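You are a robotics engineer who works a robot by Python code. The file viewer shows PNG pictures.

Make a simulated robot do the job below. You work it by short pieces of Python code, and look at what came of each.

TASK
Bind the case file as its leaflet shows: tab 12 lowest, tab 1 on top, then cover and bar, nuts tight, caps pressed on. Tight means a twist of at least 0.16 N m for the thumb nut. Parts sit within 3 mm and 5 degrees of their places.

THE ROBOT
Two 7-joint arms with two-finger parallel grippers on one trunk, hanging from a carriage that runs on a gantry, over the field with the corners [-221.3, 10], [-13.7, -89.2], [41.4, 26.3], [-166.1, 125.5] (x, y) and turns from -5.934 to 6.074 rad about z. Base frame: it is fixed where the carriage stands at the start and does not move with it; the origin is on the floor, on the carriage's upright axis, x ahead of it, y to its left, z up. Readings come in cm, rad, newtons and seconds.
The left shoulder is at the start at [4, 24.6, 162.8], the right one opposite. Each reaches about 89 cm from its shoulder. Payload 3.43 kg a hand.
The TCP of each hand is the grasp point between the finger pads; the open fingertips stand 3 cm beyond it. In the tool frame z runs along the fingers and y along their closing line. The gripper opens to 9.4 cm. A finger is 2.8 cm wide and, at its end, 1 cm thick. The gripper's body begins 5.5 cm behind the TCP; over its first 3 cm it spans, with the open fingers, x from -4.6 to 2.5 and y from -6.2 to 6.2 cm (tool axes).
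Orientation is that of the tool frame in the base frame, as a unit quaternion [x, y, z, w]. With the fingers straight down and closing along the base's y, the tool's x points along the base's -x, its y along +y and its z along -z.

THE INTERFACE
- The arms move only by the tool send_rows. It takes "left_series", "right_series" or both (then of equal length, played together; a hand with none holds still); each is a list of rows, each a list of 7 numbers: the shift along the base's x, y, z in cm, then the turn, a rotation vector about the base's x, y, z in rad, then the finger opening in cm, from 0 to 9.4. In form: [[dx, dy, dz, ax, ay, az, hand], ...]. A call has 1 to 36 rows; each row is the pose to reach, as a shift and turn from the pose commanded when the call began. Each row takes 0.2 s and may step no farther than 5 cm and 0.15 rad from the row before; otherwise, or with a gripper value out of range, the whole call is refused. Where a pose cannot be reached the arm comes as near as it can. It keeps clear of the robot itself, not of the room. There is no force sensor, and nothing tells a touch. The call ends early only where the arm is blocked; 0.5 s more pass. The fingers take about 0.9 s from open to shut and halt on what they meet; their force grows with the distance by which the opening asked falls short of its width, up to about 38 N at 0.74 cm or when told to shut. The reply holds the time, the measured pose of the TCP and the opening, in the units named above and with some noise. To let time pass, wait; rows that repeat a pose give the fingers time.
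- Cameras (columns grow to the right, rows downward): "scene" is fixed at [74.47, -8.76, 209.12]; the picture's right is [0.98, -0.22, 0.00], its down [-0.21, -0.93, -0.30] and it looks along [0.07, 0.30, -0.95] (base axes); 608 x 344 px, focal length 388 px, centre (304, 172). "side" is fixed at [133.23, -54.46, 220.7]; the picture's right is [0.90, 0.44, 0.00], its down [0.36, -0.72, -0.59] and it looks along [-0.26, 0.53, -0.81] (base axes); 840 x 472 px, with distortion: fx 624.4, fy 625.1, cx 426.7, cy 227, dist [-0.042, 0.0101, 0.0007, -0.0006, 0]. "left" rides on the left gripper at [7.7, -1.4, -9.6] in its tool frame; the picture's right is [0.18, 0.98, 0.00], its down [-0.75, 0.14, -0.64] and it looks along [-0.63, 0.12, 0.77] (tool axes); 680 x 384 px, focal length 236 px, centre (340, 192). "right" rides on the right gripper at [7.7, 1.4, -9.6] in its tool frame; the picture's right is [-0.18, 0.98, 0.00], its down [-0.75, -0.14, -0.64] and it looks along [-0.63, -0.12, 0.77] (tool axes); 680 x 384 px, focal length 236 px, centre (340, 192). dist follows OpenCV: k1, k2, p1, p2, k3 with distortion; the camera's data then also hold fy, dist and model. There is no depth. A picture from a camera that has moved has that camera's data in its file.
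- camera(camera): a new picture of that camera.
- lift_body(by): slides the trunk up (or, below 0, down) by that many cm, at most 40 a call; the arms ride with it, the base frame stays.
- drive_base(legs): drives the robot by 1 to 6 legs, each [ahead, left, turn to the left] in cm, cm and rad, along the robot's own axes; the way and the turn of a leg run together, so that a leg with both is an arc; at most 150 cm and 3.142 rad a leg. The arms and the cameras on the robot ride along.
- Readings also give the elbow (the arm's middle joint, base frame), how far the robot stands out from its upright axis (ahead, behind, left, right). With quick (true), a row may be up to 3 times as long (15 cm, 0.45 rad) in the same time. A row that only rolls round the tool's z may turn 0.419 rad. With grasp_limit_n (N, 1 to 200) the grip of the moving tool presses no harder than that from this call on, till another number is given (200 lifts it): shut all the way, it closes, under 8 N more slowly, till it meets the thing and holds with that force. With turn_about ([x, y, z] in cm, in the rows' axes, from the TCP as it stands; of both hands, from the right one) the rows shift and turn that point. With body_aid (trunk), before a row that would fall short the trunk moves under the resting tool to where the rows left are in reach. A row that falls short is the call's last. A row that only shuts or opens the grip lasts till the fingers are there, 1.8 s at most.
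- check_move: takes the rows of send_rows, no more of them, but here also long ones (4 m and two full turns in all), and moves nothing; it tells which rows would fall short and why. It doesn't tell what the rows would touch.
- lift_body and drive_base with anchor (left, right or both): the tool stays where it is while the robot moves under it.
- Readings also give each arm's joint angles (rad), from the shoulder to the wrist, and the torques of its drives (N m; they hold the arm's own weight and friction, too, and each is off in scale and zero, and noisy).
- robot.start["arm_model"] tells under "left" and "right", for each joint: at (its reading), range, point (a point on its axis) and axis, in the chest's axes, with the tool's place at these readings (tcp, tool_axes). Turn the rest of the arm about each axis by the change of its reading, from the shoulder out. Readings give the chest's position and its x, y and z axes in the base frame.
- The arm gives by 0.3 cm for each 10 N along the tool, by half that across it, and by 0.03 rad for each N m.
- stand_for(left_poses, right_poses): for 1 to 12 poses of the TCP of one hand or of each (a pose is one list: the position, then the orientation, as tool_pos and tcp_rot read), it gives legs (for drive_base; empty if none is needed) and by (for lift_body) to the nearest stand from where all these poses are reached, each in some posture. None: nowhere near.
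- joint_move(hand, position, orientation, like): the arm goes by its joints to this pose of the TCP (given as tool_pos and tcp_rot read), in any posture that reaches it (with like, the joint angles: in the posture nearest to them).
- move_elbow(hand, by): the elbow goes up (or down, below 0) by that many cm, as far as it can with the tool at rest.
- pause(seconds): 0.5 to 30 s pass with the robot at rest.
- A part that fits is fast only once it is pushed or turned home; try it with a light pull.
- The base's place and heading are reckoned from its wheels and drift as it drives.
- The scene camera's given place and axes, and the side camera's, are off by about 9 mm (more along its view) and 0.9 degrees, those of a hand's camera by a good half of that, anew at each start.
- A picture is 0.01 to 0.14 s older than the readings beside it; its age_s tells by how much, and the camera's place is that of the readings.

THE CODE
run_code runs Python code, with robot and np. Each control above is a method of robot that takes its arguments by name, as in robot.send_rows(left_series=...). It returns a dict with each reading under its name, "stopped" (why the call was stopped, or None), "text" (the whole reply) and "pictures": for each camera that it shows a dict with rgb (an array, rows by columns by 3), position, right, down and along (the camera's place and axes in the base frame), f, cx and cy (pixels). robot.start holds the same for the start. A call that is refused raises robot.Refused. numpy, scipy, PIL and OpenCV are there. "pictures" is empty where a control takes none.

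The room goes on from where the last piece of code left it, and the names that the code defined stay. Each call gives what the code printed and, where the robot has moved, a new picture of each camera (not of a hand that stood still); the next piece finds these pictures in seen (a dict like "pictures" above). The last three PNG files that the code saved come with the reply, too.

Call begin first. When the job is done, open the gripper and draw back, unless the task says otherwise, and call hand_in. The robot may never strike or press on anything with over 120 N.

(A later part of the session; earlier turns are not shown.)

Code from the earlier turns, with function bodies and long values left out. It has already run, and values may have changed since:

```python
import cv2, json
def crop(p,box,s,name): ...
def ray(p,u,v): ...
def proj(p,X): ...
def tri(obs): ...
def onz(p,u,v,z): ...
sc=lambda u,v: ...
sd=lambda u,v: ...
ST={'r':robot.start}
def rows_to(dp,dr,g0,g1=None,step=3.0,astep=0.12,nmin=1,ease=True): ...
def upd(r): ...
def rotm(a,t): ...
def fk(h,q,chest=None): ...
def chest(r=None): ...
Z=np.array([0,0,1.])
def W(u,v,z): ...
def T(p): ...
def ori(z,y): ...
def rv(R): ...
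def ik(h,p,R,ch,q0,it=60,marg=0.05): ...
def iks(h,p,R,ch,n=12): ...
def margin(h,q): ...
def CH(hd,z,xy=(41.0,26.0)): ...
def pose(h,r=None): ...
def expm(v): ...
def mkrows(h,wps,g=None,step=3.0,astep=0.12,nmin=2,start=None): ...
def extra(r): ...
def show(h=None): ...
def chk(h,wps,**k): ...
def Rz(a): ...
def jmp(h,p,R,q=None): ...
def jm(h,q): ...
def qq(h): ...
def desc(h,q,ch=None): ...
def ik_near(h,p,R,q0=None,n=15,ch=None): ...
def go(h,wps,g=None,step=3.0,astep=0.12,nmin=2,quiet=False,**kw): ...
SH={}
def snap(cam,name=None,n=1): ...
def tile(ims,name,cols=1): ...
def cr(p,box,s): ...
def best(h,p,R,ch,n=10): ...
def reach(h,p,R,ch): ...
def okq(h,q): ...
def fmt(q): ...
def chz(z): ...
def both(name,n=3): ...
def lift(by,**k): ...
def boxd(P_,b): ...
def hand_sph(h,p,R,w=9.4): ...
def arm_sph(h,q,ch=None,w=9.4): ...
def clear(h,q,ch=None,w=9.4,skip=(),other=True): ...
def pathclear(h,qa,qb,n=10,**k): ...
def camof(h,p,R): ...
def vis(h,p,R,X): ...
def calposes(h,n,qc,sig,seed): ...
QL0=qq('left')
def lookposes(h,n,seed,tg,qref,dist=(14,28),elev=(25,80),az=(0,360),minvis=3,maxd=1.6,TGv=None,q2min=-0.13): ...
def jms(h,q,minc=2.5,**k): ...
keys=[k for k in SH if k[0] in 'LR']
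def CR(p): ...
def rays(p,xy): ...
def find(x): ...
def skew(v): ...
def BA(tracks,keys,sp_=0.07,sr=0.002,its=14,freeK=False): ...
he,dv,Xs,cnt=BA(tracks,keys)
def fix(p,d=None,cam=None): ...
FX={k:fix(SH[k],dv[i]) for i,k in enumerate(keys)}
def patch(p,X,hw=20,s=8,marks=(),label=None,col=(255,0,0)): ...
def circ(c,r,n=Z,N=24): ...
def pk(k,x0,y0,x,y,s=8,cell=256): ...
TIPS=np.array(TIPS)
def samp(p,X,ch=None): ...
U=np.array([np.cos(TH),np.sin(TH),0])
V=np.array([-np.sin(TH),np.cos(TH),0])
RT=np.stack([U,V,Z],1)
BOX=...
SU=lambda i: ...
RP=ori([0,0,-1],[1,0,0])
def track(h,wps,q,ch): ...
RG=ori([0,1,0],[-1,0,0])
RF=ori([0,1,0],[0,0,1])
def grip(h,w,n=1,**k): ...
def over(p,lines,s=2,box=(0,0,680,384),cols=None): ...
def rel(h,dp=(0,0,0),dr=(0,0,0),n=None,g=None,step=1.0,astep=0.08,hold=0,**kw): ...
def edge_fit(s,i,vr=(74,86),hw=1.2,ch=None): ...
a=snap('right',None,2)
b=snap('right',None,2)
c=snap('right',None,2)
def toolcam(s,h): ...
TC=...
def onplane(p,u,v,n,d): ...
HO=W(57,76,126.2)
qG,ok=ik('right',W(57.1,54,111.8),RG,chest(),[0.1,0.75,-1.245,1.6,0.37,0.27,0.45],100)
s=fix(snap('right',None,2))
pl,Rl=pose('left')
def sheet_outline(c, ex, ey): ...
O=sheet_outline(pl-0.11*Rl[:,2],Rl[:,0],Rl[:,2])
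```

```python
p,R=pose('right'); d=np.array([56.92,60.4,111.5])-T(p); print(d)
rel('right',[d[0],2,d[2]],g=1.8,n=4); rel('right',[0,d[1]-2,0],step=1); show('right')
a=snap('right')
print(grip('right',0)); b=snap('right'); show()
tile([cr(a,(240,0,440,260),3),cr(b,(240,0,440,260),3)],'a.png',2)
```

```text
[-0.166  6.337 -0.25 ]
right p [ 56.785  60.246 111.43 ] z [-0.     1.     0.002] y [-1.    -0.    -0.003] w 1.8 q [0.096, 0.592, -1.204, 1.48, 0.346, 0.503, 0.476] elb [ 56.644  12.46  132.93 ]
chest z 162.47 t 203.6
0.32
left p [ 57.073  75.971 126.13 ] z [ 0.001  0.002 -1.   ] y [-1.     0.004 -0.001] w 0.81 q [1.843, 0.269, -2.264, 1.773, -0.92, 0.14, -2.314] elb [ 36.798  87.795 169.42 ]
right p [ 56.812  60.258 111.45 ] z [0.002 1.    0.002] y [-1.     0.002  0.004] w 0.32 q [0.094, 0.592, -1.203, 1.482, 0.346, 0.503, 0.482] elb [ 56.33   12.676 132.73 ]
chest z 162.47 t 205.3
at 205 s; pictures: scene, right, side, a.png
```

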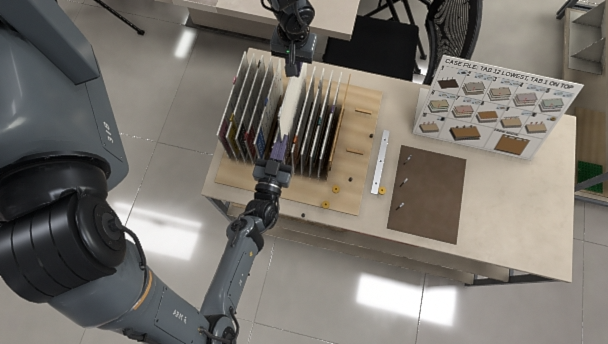

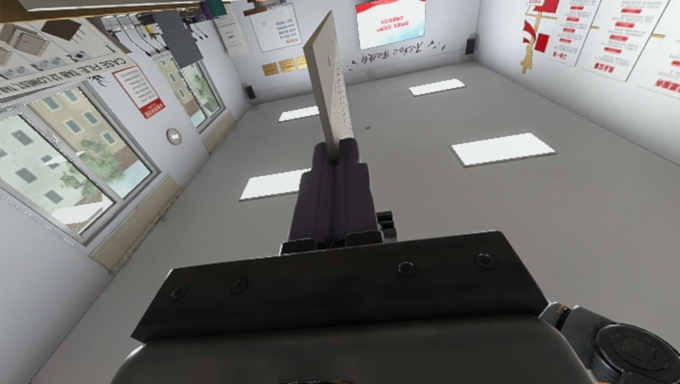

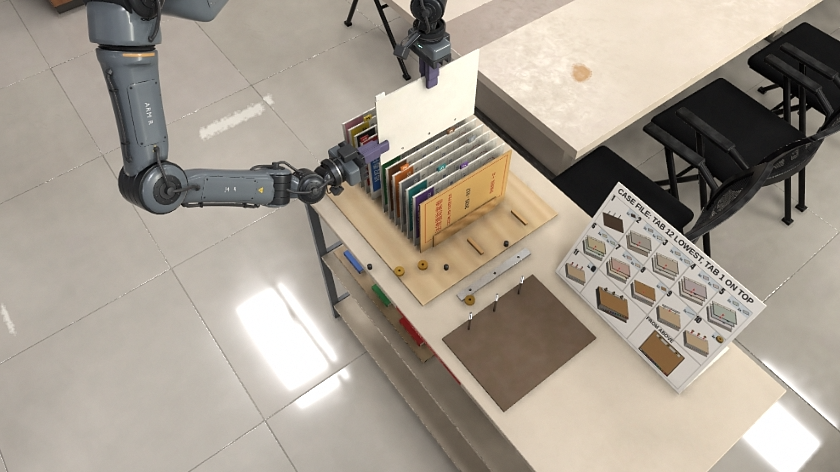

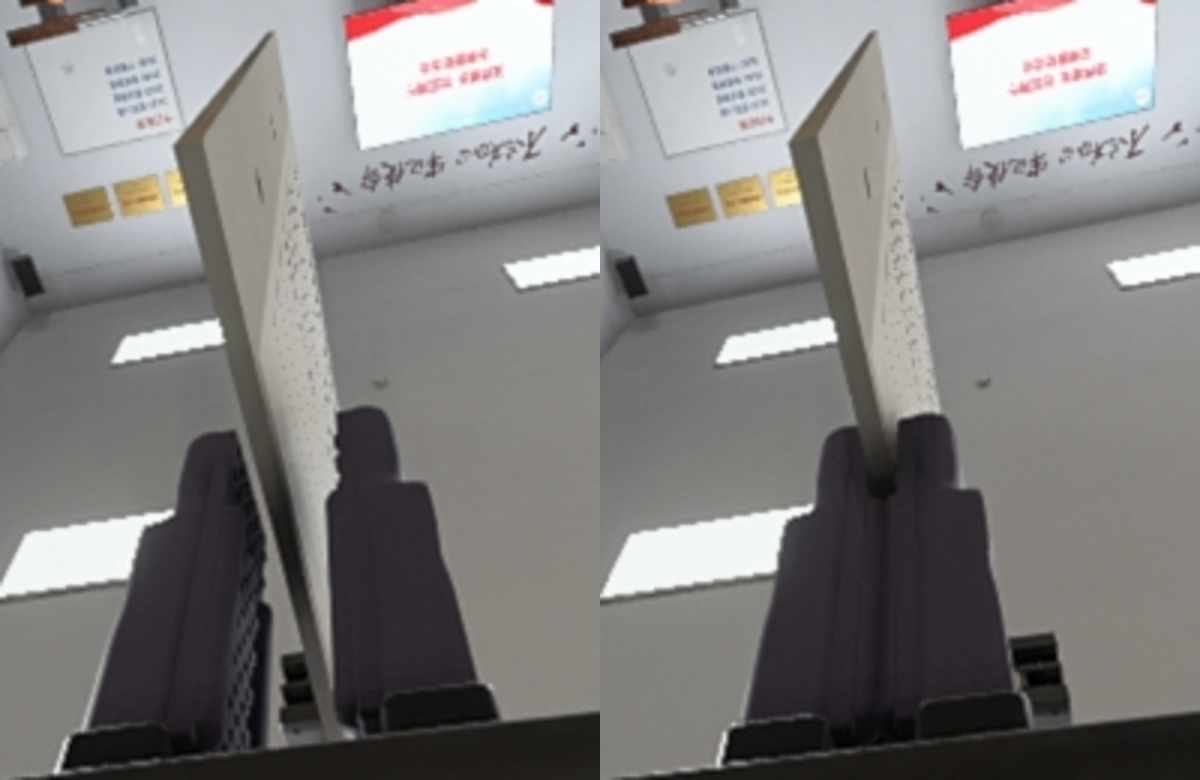

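```python
print(grip('left',2.0)); a=snap('right')
rel('left',[0,0,7],step=2); 
b=snap('right')
p,R=pose('right')
rel('right',[0,0,0],[0,np.pi/2,0],astep=0.12); c=snap('right'); show()
tile([cr(x,(240,0,440,260),3) for x in (a,b,c)],'a.png',3)
```

```text
2.02
left p [ 57.16   76.046 133.08 ] z [ 0.001  0.002 -1.   ] y [-1.     0.004 -0.001] w 2.02 q [1.977, 0.314, -2.194, 1.847, -1.004, 0.244, -2.293] elb [ 34.802  88.194 173.94 ]
right p [ 56.962  60.363 111.55 ] z [-0.002  1.    -0.011] y [-0.001  0.011  1.   ] w 0.32 q [-0.096, 0.508, -0.833, 1.511, -0.033, 0.504, 1.812] elb [ 51.448  11.322 131.5  ]
chest z 162.29 t 212.0
at 212 s; pictures: scene, right, left, side, a.png
```

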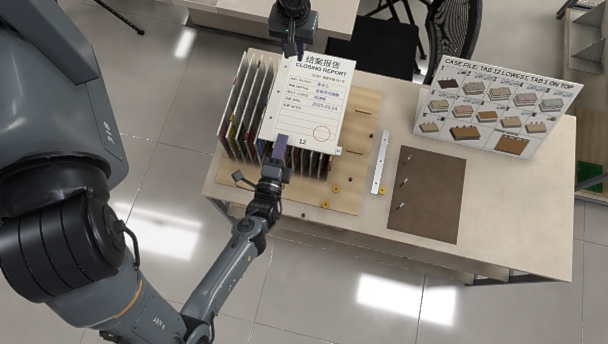

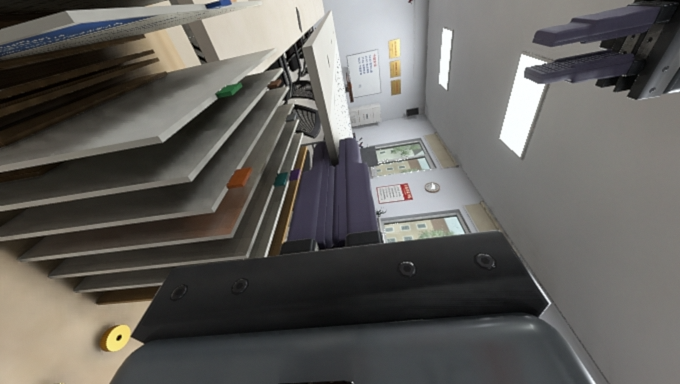

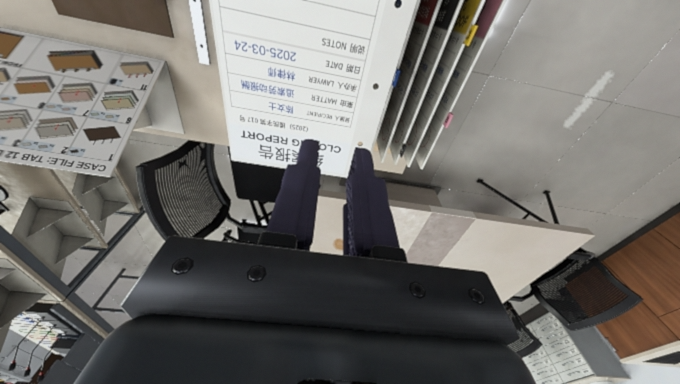

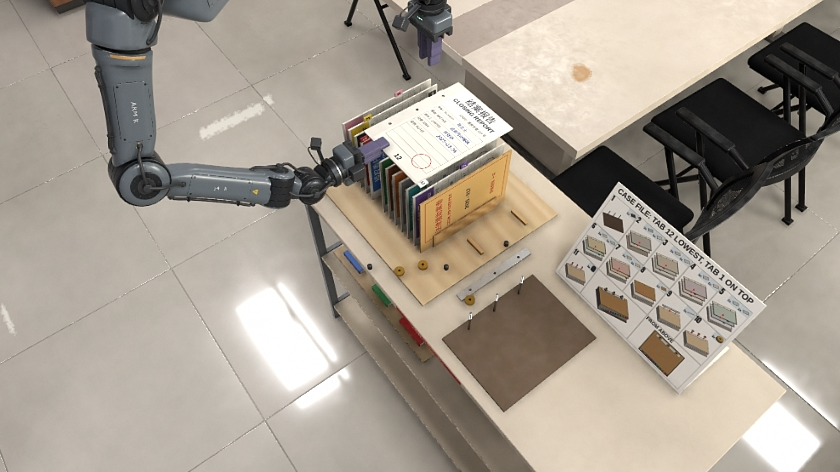

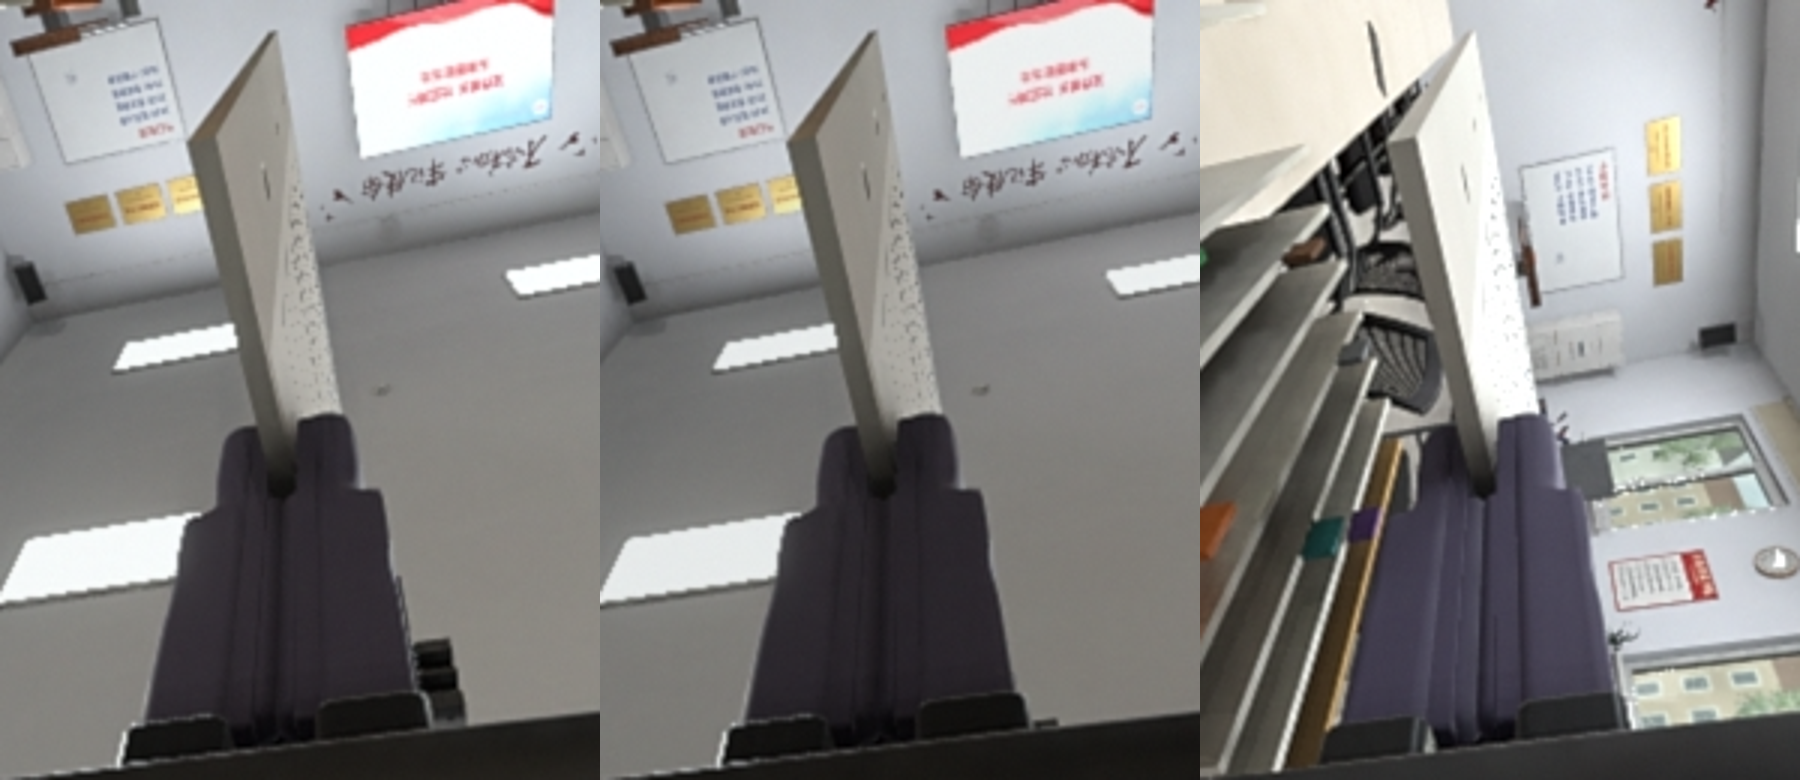

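```python
cz=ST['r']['chest position'][2]
wps=[(W(80,52,120),RF),(W(100.7,51.4,cz-23.5),RF)]
print(chk('right',wps)); go('right',wps,step=2.5); show('right')
BOX['held']=([94,52,cz-24.5],[117,82,cz-22.5])
grip('left',1.2)
print(jms('left',QL0,w=1.2)); show()
del BOX['held']
```

```text
every row is in reach
right p [100.692  51.374 138.76 ] z [0.001 1.    0.013] y [ 0.001 -0.013  1.   ] w 0.32 q [0.728, 0.89, -0.682, 1.072, -0.543, 0.845, 2.342] elb [ 71.847  13.64  147.15 ]
chest z 162.3 t 217.0
True
left p [ 87.696  67.865 145.37 ] z [ 0.577 -0.058 -0.814] y [-0.039 -0.998  0.043] w 1.21 q [1.775, -0.101, -1.81, 0.976, -0.888, 0.068, -1.044] elb [ 44.507  77.578 169.01 ]
right p [100.736  51.35  138.79 ] z [-0.     1.     0.013] y [ 0.    -0.013  1.   ] w 0.32 q [0.728, 0.885, -0.688, 1.061, -0.541, 0.852, 2.337] elb [ 71.774  13.583 147.27 ]
chest z 162.63 t 219.6
at 220 s; pictures: scene, right, left, side
```

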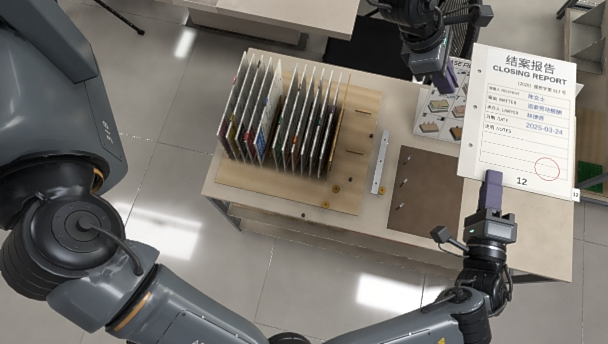

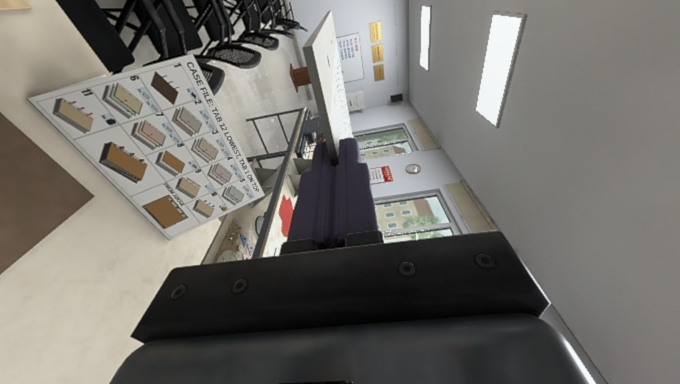

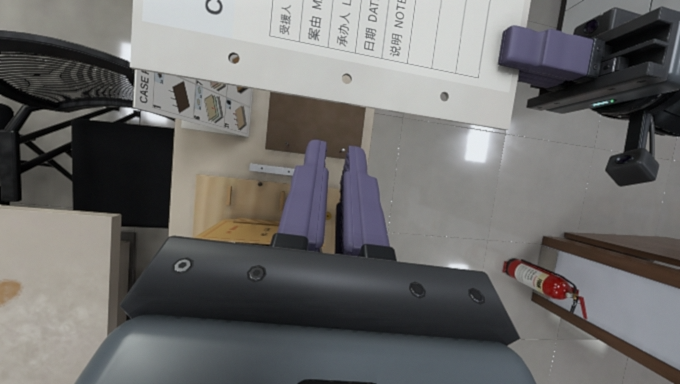

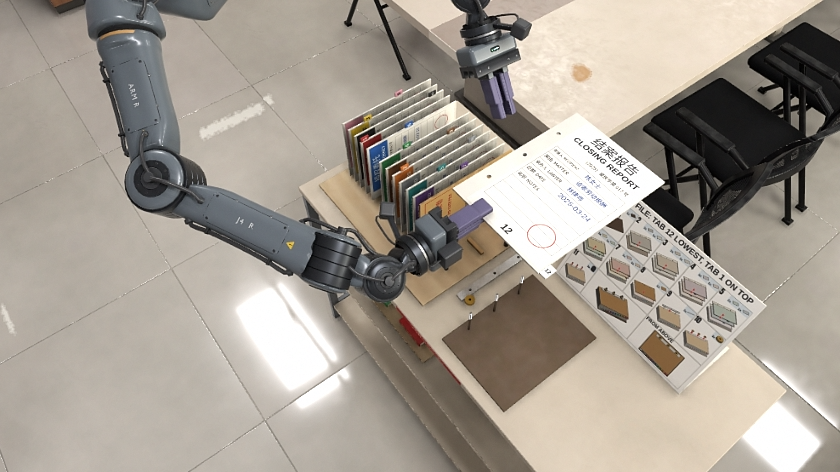

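```python
rel('right',[2.5,0,0],[-0.013,0,0])
lift(-30); lift(116-ST['r']['chest position'][2]); show()
s=fix(snap('left',None,4)); S1=s
over(s,list(TIPS),4,(190,20,490,170)).save('a.png')
cr(snap('right',None,2),(200,0,400,200),5).save('b.png')
```

```text
left p [87.737 67.896 98.95 ] z [ 0.579 -0.06  -0.813] y [-0.042 -0.998  0.044] w 1.21 q [1.791, -0.101, -1.827, 0.984, -0.876, 0.084, -1.028] elb [ 44.508  77.39  122.39 ]
right p [103.33   51.302  92.24 ] z [-0.001  1.    -0.002] y [0.001 0.002 1.   ] w 0.32 q [0.866, 0.859, -0.827, 0.911, -0.539, 0.927, 2.342] elb [ 73.697  15.475 102.08 ]
chest z 115.8 t 227.9
at 229 s; pictures: scene, right, left, side, a.png, b.png
```

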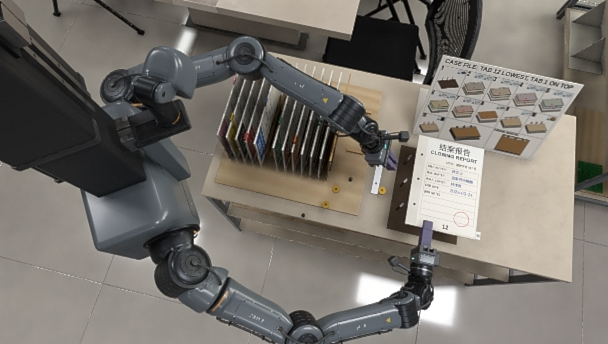

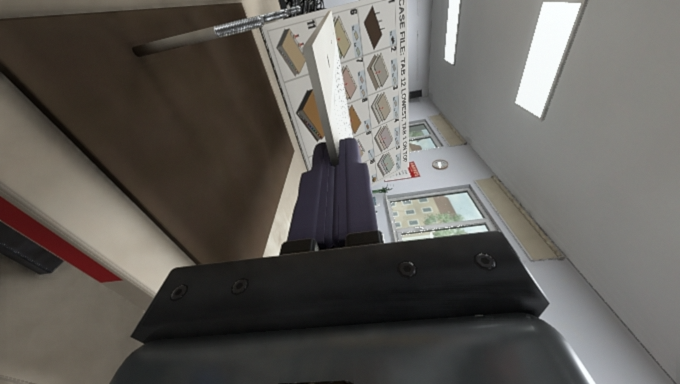

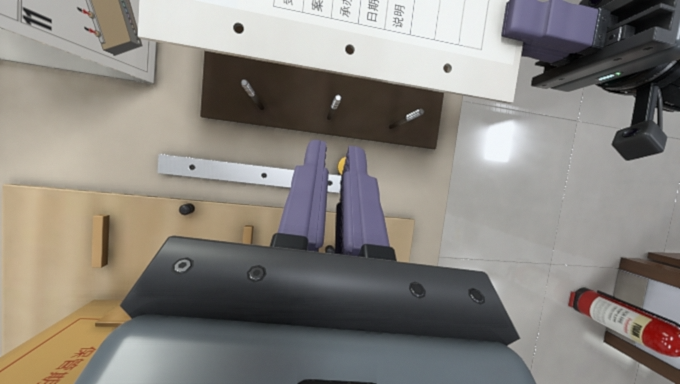

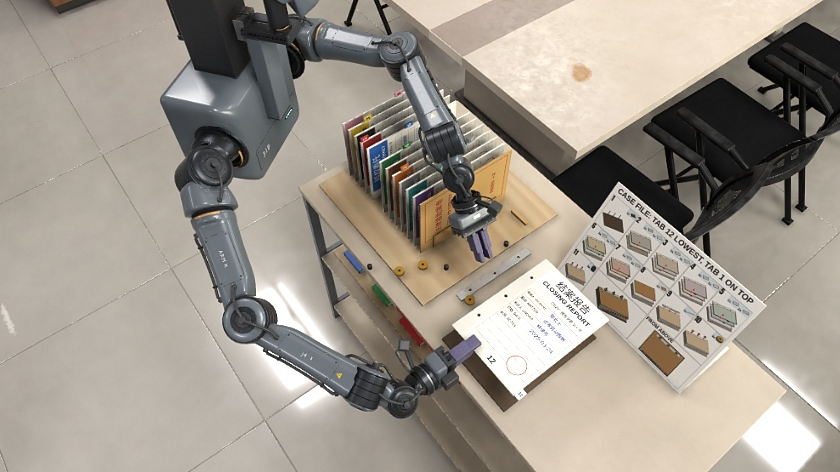

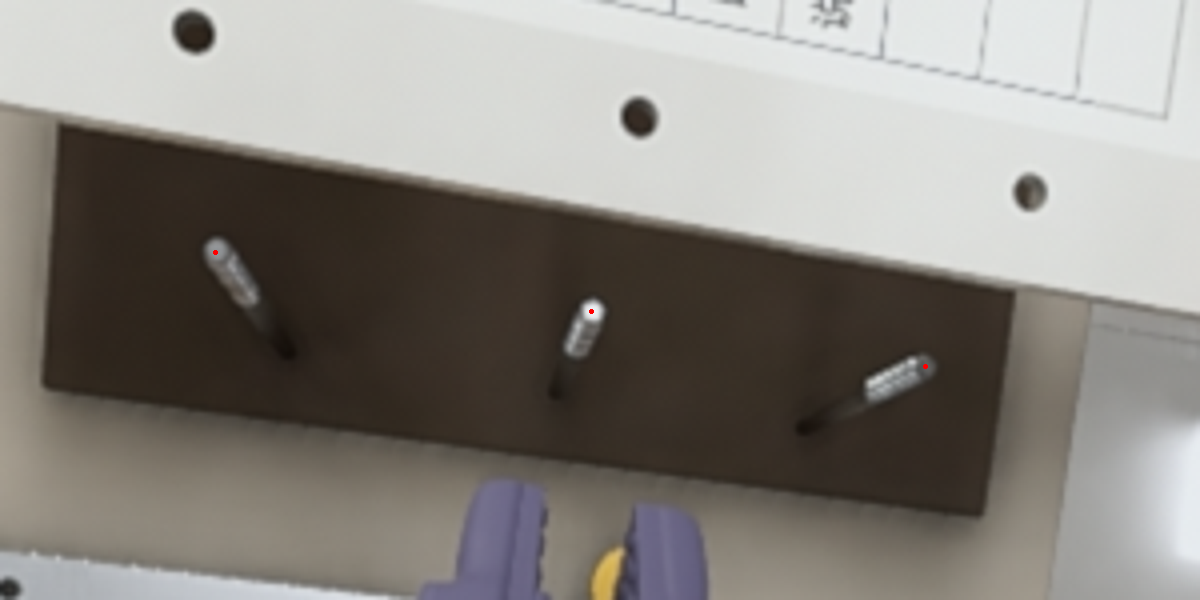

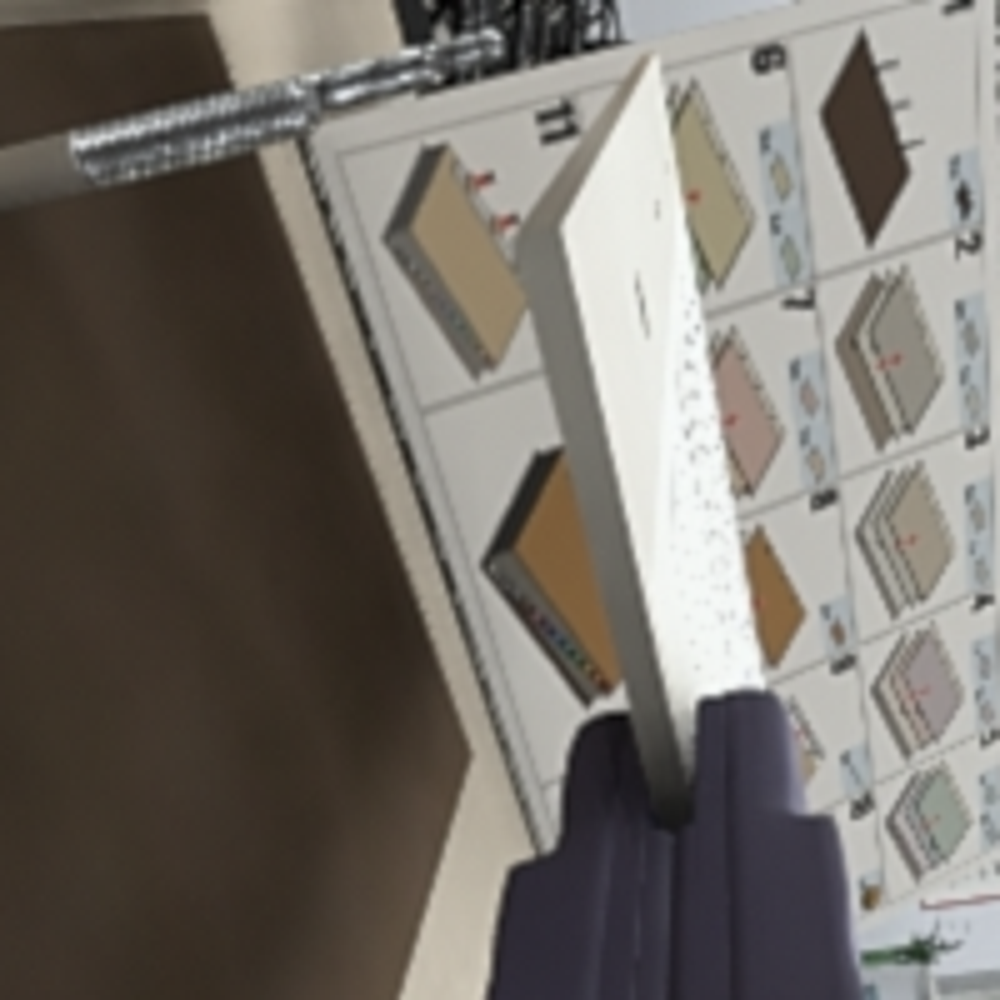

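```python
from scipy.optimize import least_squares
from scipy.ndimage import map_coordinates, gaussian_filter
TP=np.array([W(95.72,67.085+8.3*k,88.92) for k in (-1,0,1)])
def gray(p): return cv2.cvtColor(p['rgb'],cv2.COLOR_RGB2GRAY)
LFN=np.cross(W(1,0,0),W(0,14.6,26)); LFN/=np.linalg.norm(LFN)
lfp=np.array([X for X in Xs if 97<T(X)[0]<135 and 84<T(X)[1]<104 and 82<X[2]<106]); 
for _ in range(5):
    c=lfp.mean(0); n=np.linalg.svd(lfp-c)[2][2]; d=np.abs((lfp-c)@n); lfp=lfp[d<max(0.15,np.percentile(d,80))]
LFN,LFD=n,c@n; print(T(c),T(n),len(lfp))
def make_ref(s,regions):
    g=gray(s); P2=[];P3=[]
    for poly,plane,N in regions:
        m=np.zeros_like(g); cv2.fillPoly(m,[np.array(poly,np.int32)],255)
        c=cv2.goodFeaturesToTrack(g,N,0.05,7,mask=m,blockSize=5)
        if c is None: continue
        for x,y in c[:,0]:
            P2.append((x,y)); P3.append(onplane(s,x+.5,y+.5,*plane))
    return dict(s=s,p2=np.array(P2,np.float32),p3=np.array(P3))
def hp(g):
    g=np.log(g.astype(np.float32)+15); h=gaussian_filter(g,0.6)-gaussian_filter(g,5); return np.clip(128+h*130,0,255).astype(np.uint8)
def withd(s,d):
    R0=CR(s); R=R0@expm(d[3:]); o=dict(s); o.update(position=s['position']+R0@d[:3],right=R[:,0],down=R[:,1],along=R[:,2]); return o
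def register(s,ref,verbose=False):
    g0=hp(gray(ref['s'])); g1=hp(gray(s)); guess=(proj(s,ref['p3'])-.5).astype(np.float32)
    p1,st,er=cv2.calcOpticalFlowPyrLK(g0,g1,ref['p2'].copy(),guess.copy(),winSize=(13,13),maxLevel=1,flags=cv2.OPTFLOW_USE_INITIAL_FLOW,criteria=(3,50,0.001))
    ok=(st.ravel()>0)&(np.linalg.norm(p1-guess,axis=1)<5)
    def f(d): return np.r_[((proj(withd(s,d),ref['p3'][ok])-.5-p1[ok])/0.15).ravel(),d[:3]/0.1,d[3:]/0.002]
    d=least_squares(f,np.zeros(6),loss='soft_l1',x_scale=[.1]*3+[.002]*3).x; d=least_squares(f,d,loss='cauchy',f_scale=2,x_scale=[.1]*3+[.002]*3).x
    e=np.linalg.norm(f(d)[:-6].reshape(-1,2),axis=1)*.15
    o=withd(s,d); o['reg']=(int((e<0.4).sum()),len(ref['p3']),round(float(np.median(e)),2))
    if verbose: print(d*[1,1,1,1e3,1e3,1e3],o['reg'])
    return o
REG=[([(8,8),(128,8),(128,62),(8,45)],(LFN,LFD),25),([(150,145),(215,145),(190,190),(150,185)],(Z,80.6),6),([(258,165),(280,165),(280,195),(258,192)],(Z,80.6),3),([(80,205),(120,205),(120,240),(80,275)],(Z,81.2),4),([(0,175),(20,175),(20,195),(0,195)],(Z,80.4),1),([(560,280),(675,300),(675,375),(560,320)],(Z,25),10),([(600,245),(675,240),(675,280),(600,280)],(Z,0),3)]
ref0=make_ref(FX['Lh4'],REG); S1r=register(S1,ref0,True)
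def ortho(s,c,hw=0.9,res=0.02,ex=None,ey=None,ch=None):
    ex=U if ex is None else ex; ey=V if ey is None else ey
    t=np.arange(-hw,hw+1e-6,res); A,B=np.meshgrid(t,t); X=c+A.reshape(-1,1)*ex+B.reshape(-1,1)*ey; uv=proj(s,X)
    g=s['rgb'].astype(np.float32); g=g.mean(2) if ch is None else g[...,ch]
    return t,map_coordinates(g,[uv[:,1]-.5,uv[:,0]-.5],order=3,mode='nearest').reshape(A.shape)
def hole_fit(s,c,r0=0.4,search=0.9,ch=None):
    t,im=ortho(s,c,search+r0+.35,0.03,ch=ch); res=0.03
    k=np.arange(-int((r0+.3)/res),int((r0+.3)/res)+1)*res; rr=np.hypot(*np.meshgrid(k,k)); a=(rr<r0*.95).astype(np.float32); b=((rr>r0*1.15)&(rr<r0+.28)).astype(np.float32)
    fl=lambda I,K:cv2.filter2D(I,-1,K/K.sum(),borderType=cv2.BORDER_REPLICATE)
    im=im.astype(np.float32); mb=fl(im,b); sb=np.sqrt(np.maximum(fl(im*im,b)-mb*mb,0)); sc_=mb-fl(im,a)-2.5*sb
    sc_[np.hypot(*np.meshgrid(t,t))>search]=-999
    j,i=np.unravel_index(sc_.argmax(),sc_.shape); x=np.array([t[i],t[j]]); score=sc_.max()
    an=np.linspace(0,2*np.pi,40,endpoint=False); D=np.c_[np.cos(an),np.sin(an)]; rs=np.arange(r0-.16,r0+.2,0.005); r=r0
    for it in range(3):
        Pp=x+D[:,None,:]*rs[None,:,None]; v=map_coordinates(im,[(Pp[...,1]-t[0])/res,(Pp[...,0]-t[0])/res],order=3,mode='nearest')
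        g=np.gradient(gaussian_filter(v,(0,3),mode='nearest'),axis=1); g=g*np.exp(-((rs-r)/0.15)**2/2); e=rs[g.argmax(1)]; w=np.minimum(g.max(1)/np.median(g.max(1)),1)
        E=x+D*e[:,None]
        o=least_squares(lambda z:np.r_[(np.linalg.norm(E-z[:2],axis=1)-z[2])*w/0.015,(z[2]-r0)/0.02],np.r_[x,r],loss='cauchy'); x=o.x[:2]; r=o.x[2]
    return c+x[0]*U+x[1]*V,r,score
def holes(s,guess,r0=0.4,search=0.9,ch=None,verbose=False):
    """guess: 3x3 hole centres on the top face; returns fitted centres with the spacing fixed at 8.3"""
    H=np.array(guess,float)
    for it in range(2):
        F=[hole_fit(s,c,r0,search if it==0 else 0.15,ch) for c in H]; uv=proj(s,np.array([f[0] for f in F]))
        def mk(z): 
            e=np.array([np.sin(z[3]),1,z[4]]); e=RT@(e/np.linalg.norm(e)); return np.array([RT@z[:3]+e*8.3*k for k in (-1,0,1)])
        o=least_squares(lambda z:(proj(s,mk(z))-uv).ravel(),np.r_[T(H[1]),0,0]); H=mk(o.x)
    info=dict(c=o.x[:3],yaw=-o.x[3],pitch=o.x[4],res=np.abs(o.fun).max(),r=np.array([f[1] for f in F]),score=np.array([f[2] for f in F]),uv=uv)
    return H,info
p,R=pose('right')
G=np.array([p+W(-4.0,15.7+8.3*k,0.2) for k in (-1,0,1)])
H,info=holes(S1r,G,search=1.2); print(T(H)); print(info); print('in tool',(H-p)@R)
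tile([patch(S1r,h,14,10,[circ(h,info['r'].mean())]) for h in H[::-1]]+[patch(S1r,t,14,10,[circ(t,.25)]) for t in TP[::-1]],'a.png',3)
```

```text
[114.328  95.678  95.16 ] [-0.008 -0.866  0.5  ] 861
[-0.01   0.005  0.023  0.7   -0.547 -0.407] (31, 35, 0.12)
[[98.502 58.62  92.271]
 [98.506 66.92  92.198]
 [98.509 75.22  92.125]]
{'c': array([98.506, 66.92 , 92.198]), 'yaw': np.float64(-0.000477668053899932), 'pitch': np.float64(-0.008823585251659632), 'res': np.float64(0.04375784407730521), 'r': array([0.366, 0.36 , 0.362]), 'score': array([115.341, 136.771, 144.516], dtype=float32), 'uv': array([[447.67 ,  68.198],
       [349.922,  49.343],
       [238.466,  27.991]])}
in tool [[ 4.56  -0.001  7.436]
 [ 4.545 -0.06  15.736]
 [ 4.529 -0.119 24.036]]
at 229 s; pictures: a.png
```

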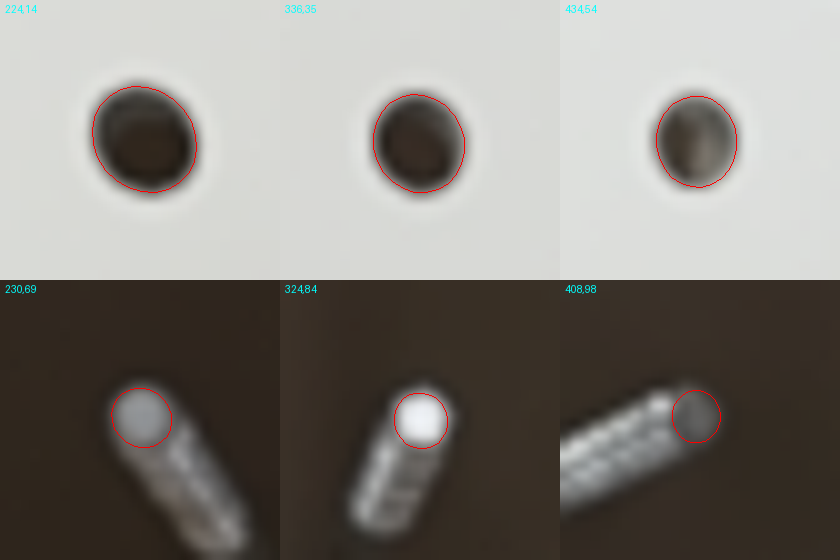

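```python
REF=make_ref(S1r,REG)
SHT={'Ht':(H-p)@R,'r0':0.365,'ch':None}
def meas(n=3,search=0.5):
    s=register(fix(snap('left',None,n)),REF); p,R=pose('right')
    H,info=holes(s,p+SHT['Ht']@R.T,SHT['r0'],search,SHT['ch']); ST['s']=s; ST['H']=H; ST['info']=info
    e=T(H)-T(TP); print('reg',s['reg'],'du',e[:,0],'dv %.3f'%e[1,1],'top z',T(H)[:,2],'res %.2f'%info['res'],'sc',info['score'].astype(int),'r',info['r'])
    return H,info
def corr(H,info,ztop,pitch=0.0,off=(0,0),gain=1.0,step=0.5):
    p,R=pose('right'); dr=np.array([pitch-info['pitch'],0,-info['yaw']])*gain
    tgt=np.array([T(TP[1])[0]+off[0],T(TP[1])[1]+off[1],ztop]); d=tgt-T(H[1])
    arm=T(p)-T(H[1]); d=d+expm(dr)@arm-arm
    rel('right',d,dr,step=step,hold=1); return d,dr
def view(name='a.png',extra_=()):
    s=ST['s']; tile([patch(s,h,14,10,[circ(h,SHT['r0']),circ(t,.25)]) for h,t in zip(ST['H'][::-1],TP[::-1])]+list(extra_),name,3)
print(corr(H,info,90.4)); H,info=meas(); show('right')
print(corr(H,info,89.7)); H,info=meas(); show('right'); view()
cr(snap('right',None,2),(200,0,400,200),5).save('b.png')
```

```text
(array([-2.778,  0.167, -1.937]), array([0.009, 0.   , 0.   ]))
reg (32, 33, 0.04) du [-0.062 -0.056 -0.051] dv -0.043 top z [90.309 90.321 90.333] res 0.01 sc [123 129 141] r [0.351 0.353 0.356]
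right p [100.338  51.326  90.17 ] z [0.001 1.    0.007] y [ 0.    -0.007  1.   ] w 0.32 q [0.714, 0.88, -0.723, 1.051, -0.496, 0.867, 2.339] elb [72.014 13.475 99.9  ]
chest z 115.79 t 231.4
(array([ 0.067,  0.046, -0.598]), array([-0.001,  0.   ,  0.001]))
reg (32, 33, 0.05) du [0.048 0.056 0.063] dv -0.043 top z [89.766 89.761 89.757] res 0.03 sc [121  84 118] r [0.348 0.353 0.36 ]
right p [100.439  51.486  89.53 ] z [0.001 1.    0.007] y [ 0.    -0.007  1.   ] w 0.32 q [0.721, 0.869, -0.735, 1.028, -0.496, 0.88, 2.328] elb [71.82  13.882 99.73 ]
chest z 115.79 t 232.9
at 233 s; pictures: scene, right, side, a.png, b.png
```

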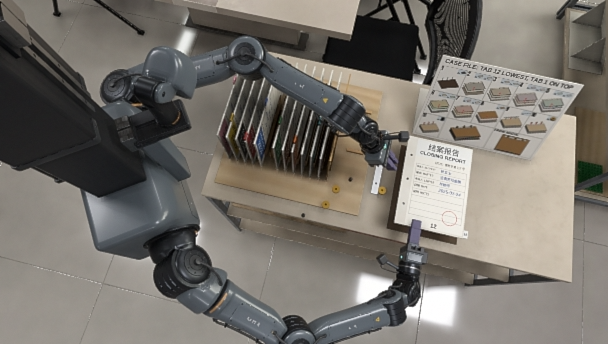

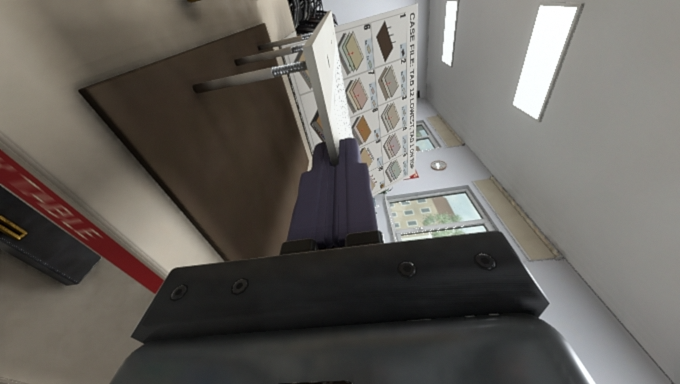

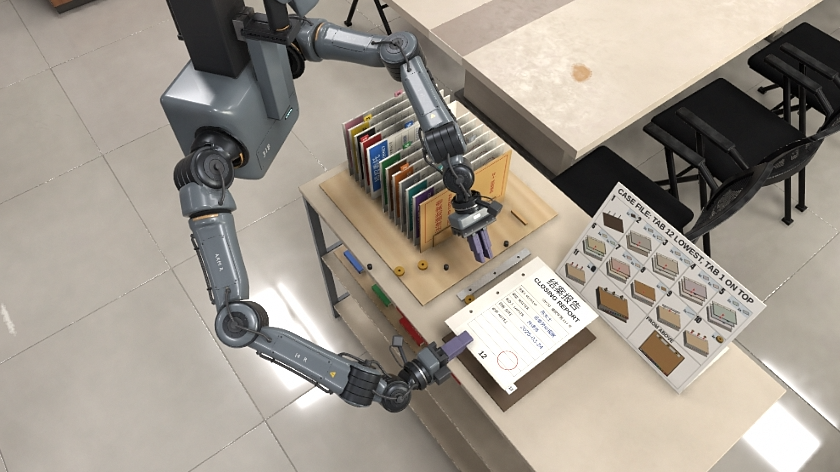

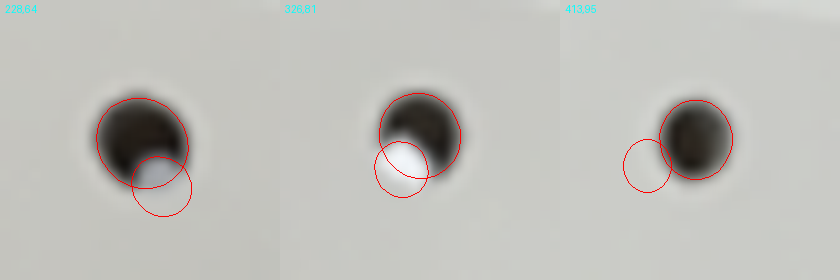

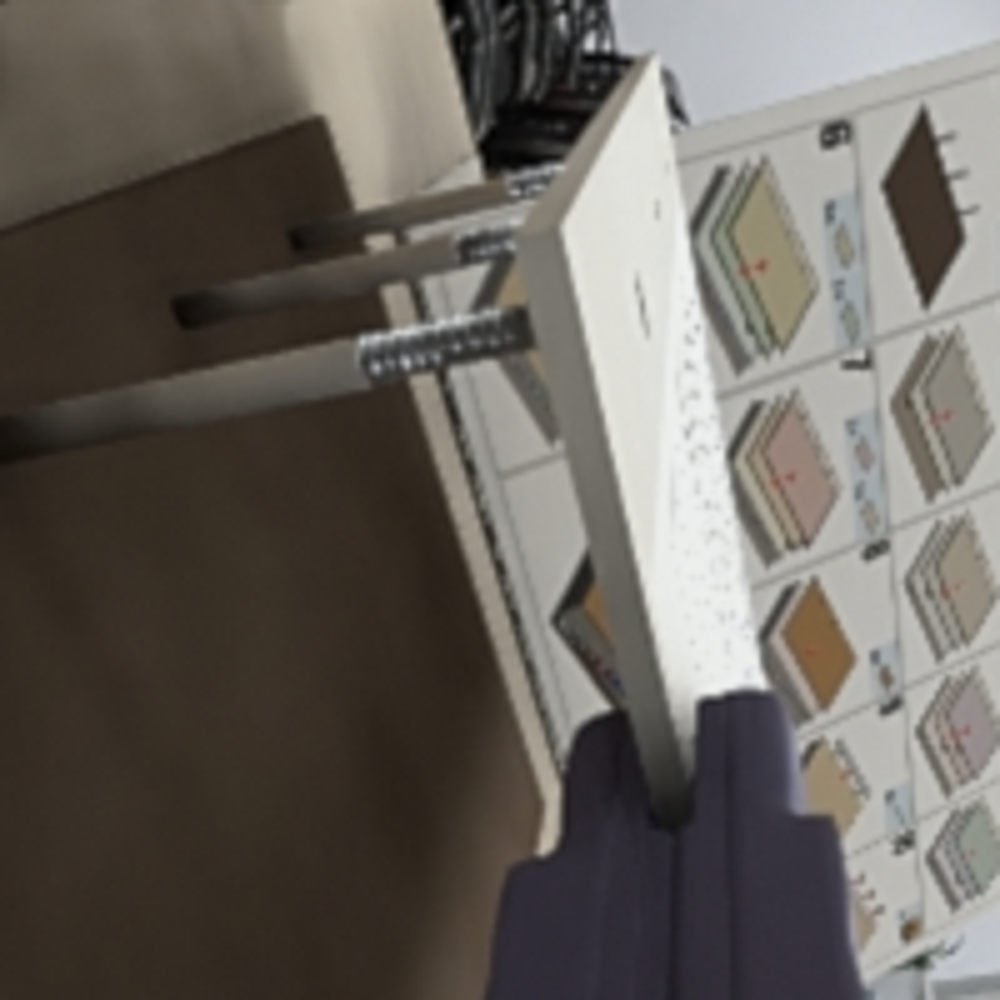

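```python
rel('right',[-0.04,0.04,-0.2],hold=1); H,info=meas()
rel('right',[0,0,-0.6],n=4,hold=1); H,info=meas(); show('right'); view()
cr(snap('right',None,2),(200,0,400,200),5).save('b.png')
```

```text
reg (32, 33, 0.04) du [0.12  0.128 0.137] dv -0.016 top z [89.676 89.681 89.687] res 0.07 sc [119  91 121] r [0.349 0.354 0.355]
reg (32, 33, 0.04) du [0.009 0.018 0.028] dv 0.007 top z [89.041 89.034 89.028] res 0.06 sc [92 24 66] r [0.36  0.383 0.366]
right p [100.465  51.454  88.88 ] z [0.001 1.    0.007] y [ 0.    -0.007  1.   ] w 0.32 q [0.723, 0.86, -0.744, 1.009, -0.492, 0.888, 2.318] elb [71.826 14.172 99.66 ]
chest z 115.79 t 236.3
at 237 s; pictures: scene, right, side, a.png, b.png
```

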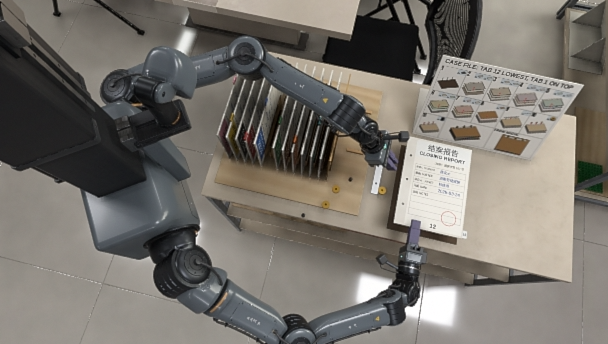

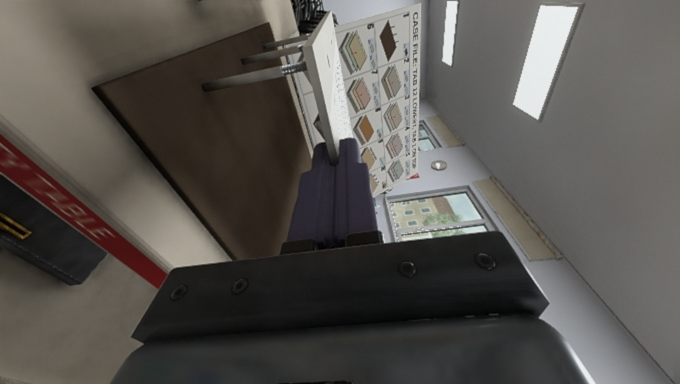

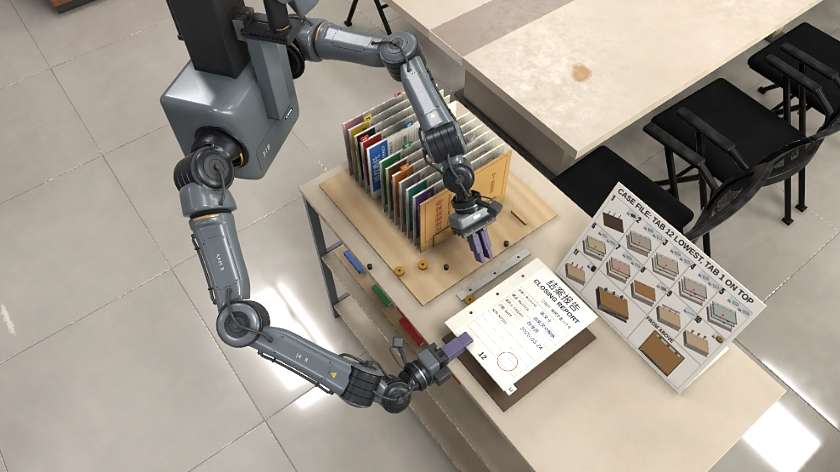

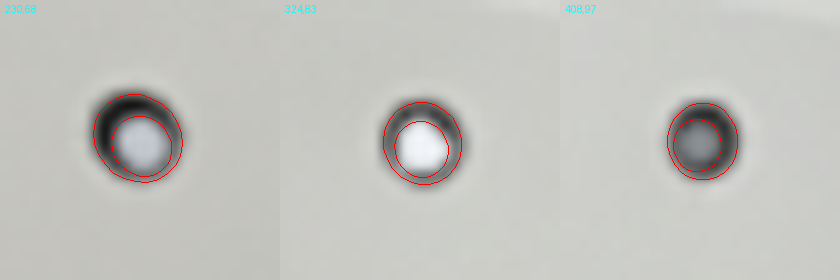

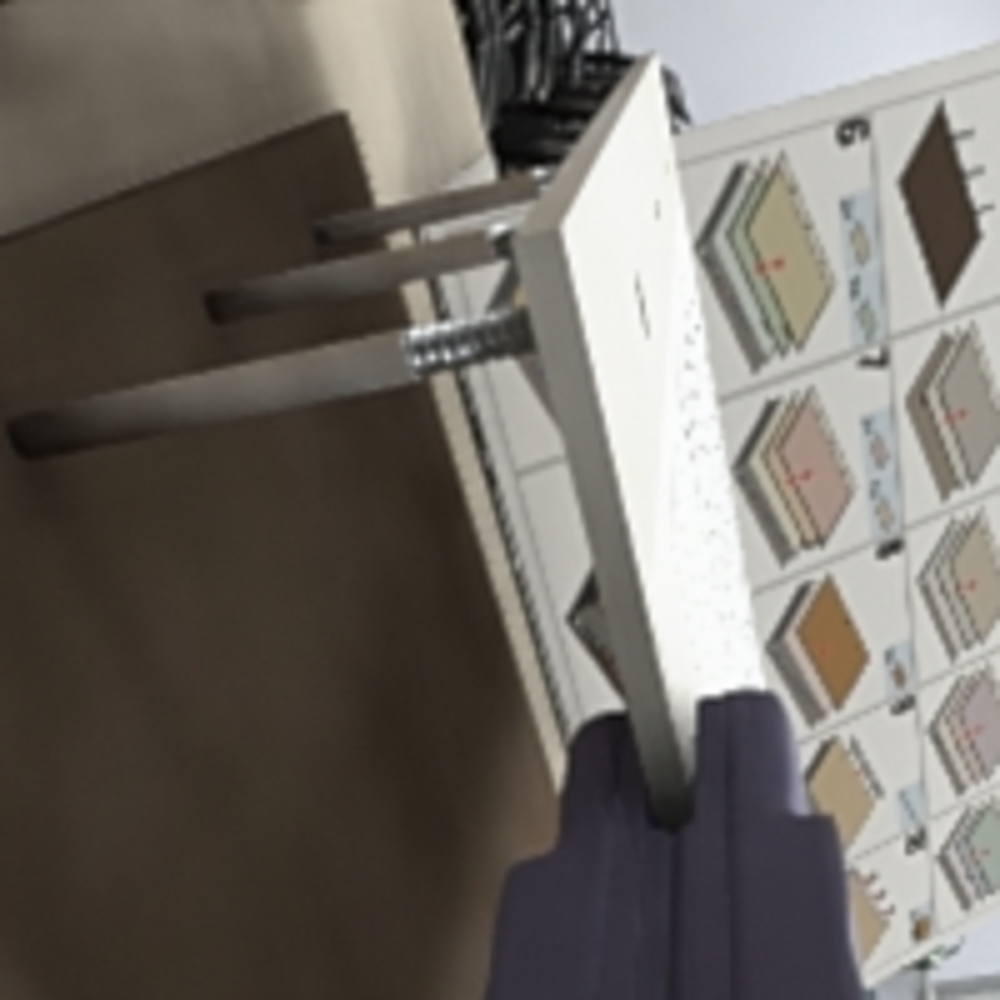

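```python
def rview(): return cr(snap('right',None,1),(170,0,430,200),3)
ims=[]
rel('right',[0,0,-2.5],step=0.5); show('right'); ims.append(rview())
z=T(pose('right')[0])[2]
rel('right',[0,0,82.45-z],step=0.6); show('right'); ims.append(rview())
tile(ims,'b.png',2)
s=register(fix(snap('left',None,3)),REF); over(s,[circ(t,.25) for t in TP],4,(190,40,490,190)).save('a.png')
```

```text
right p [100.227  51.628  86.47 ] z [0.001 1.    0.007] y [ 0.    -0.007  1.   ] w 0.32 q [0.73, 0.822, -0.782, 0.932, -0.483, 0.93, 2.279] elb [71.663 15.557 98.89 ]
chest z 115.79 t 238.2
right p [100.312  51.613  82.29 ] z [0.001 1.    0.007] y [ 0.    -0.007  1.   ] w 0.32 q [0.763, 0.75, -0.866, 0.766, -0.461, 1.025, 2.225] elb [72.126 17.817 98.23 ]
chest z 115.79 t 240.5
at 242 s; pictures: scene, right, side, b.png, a.png
```

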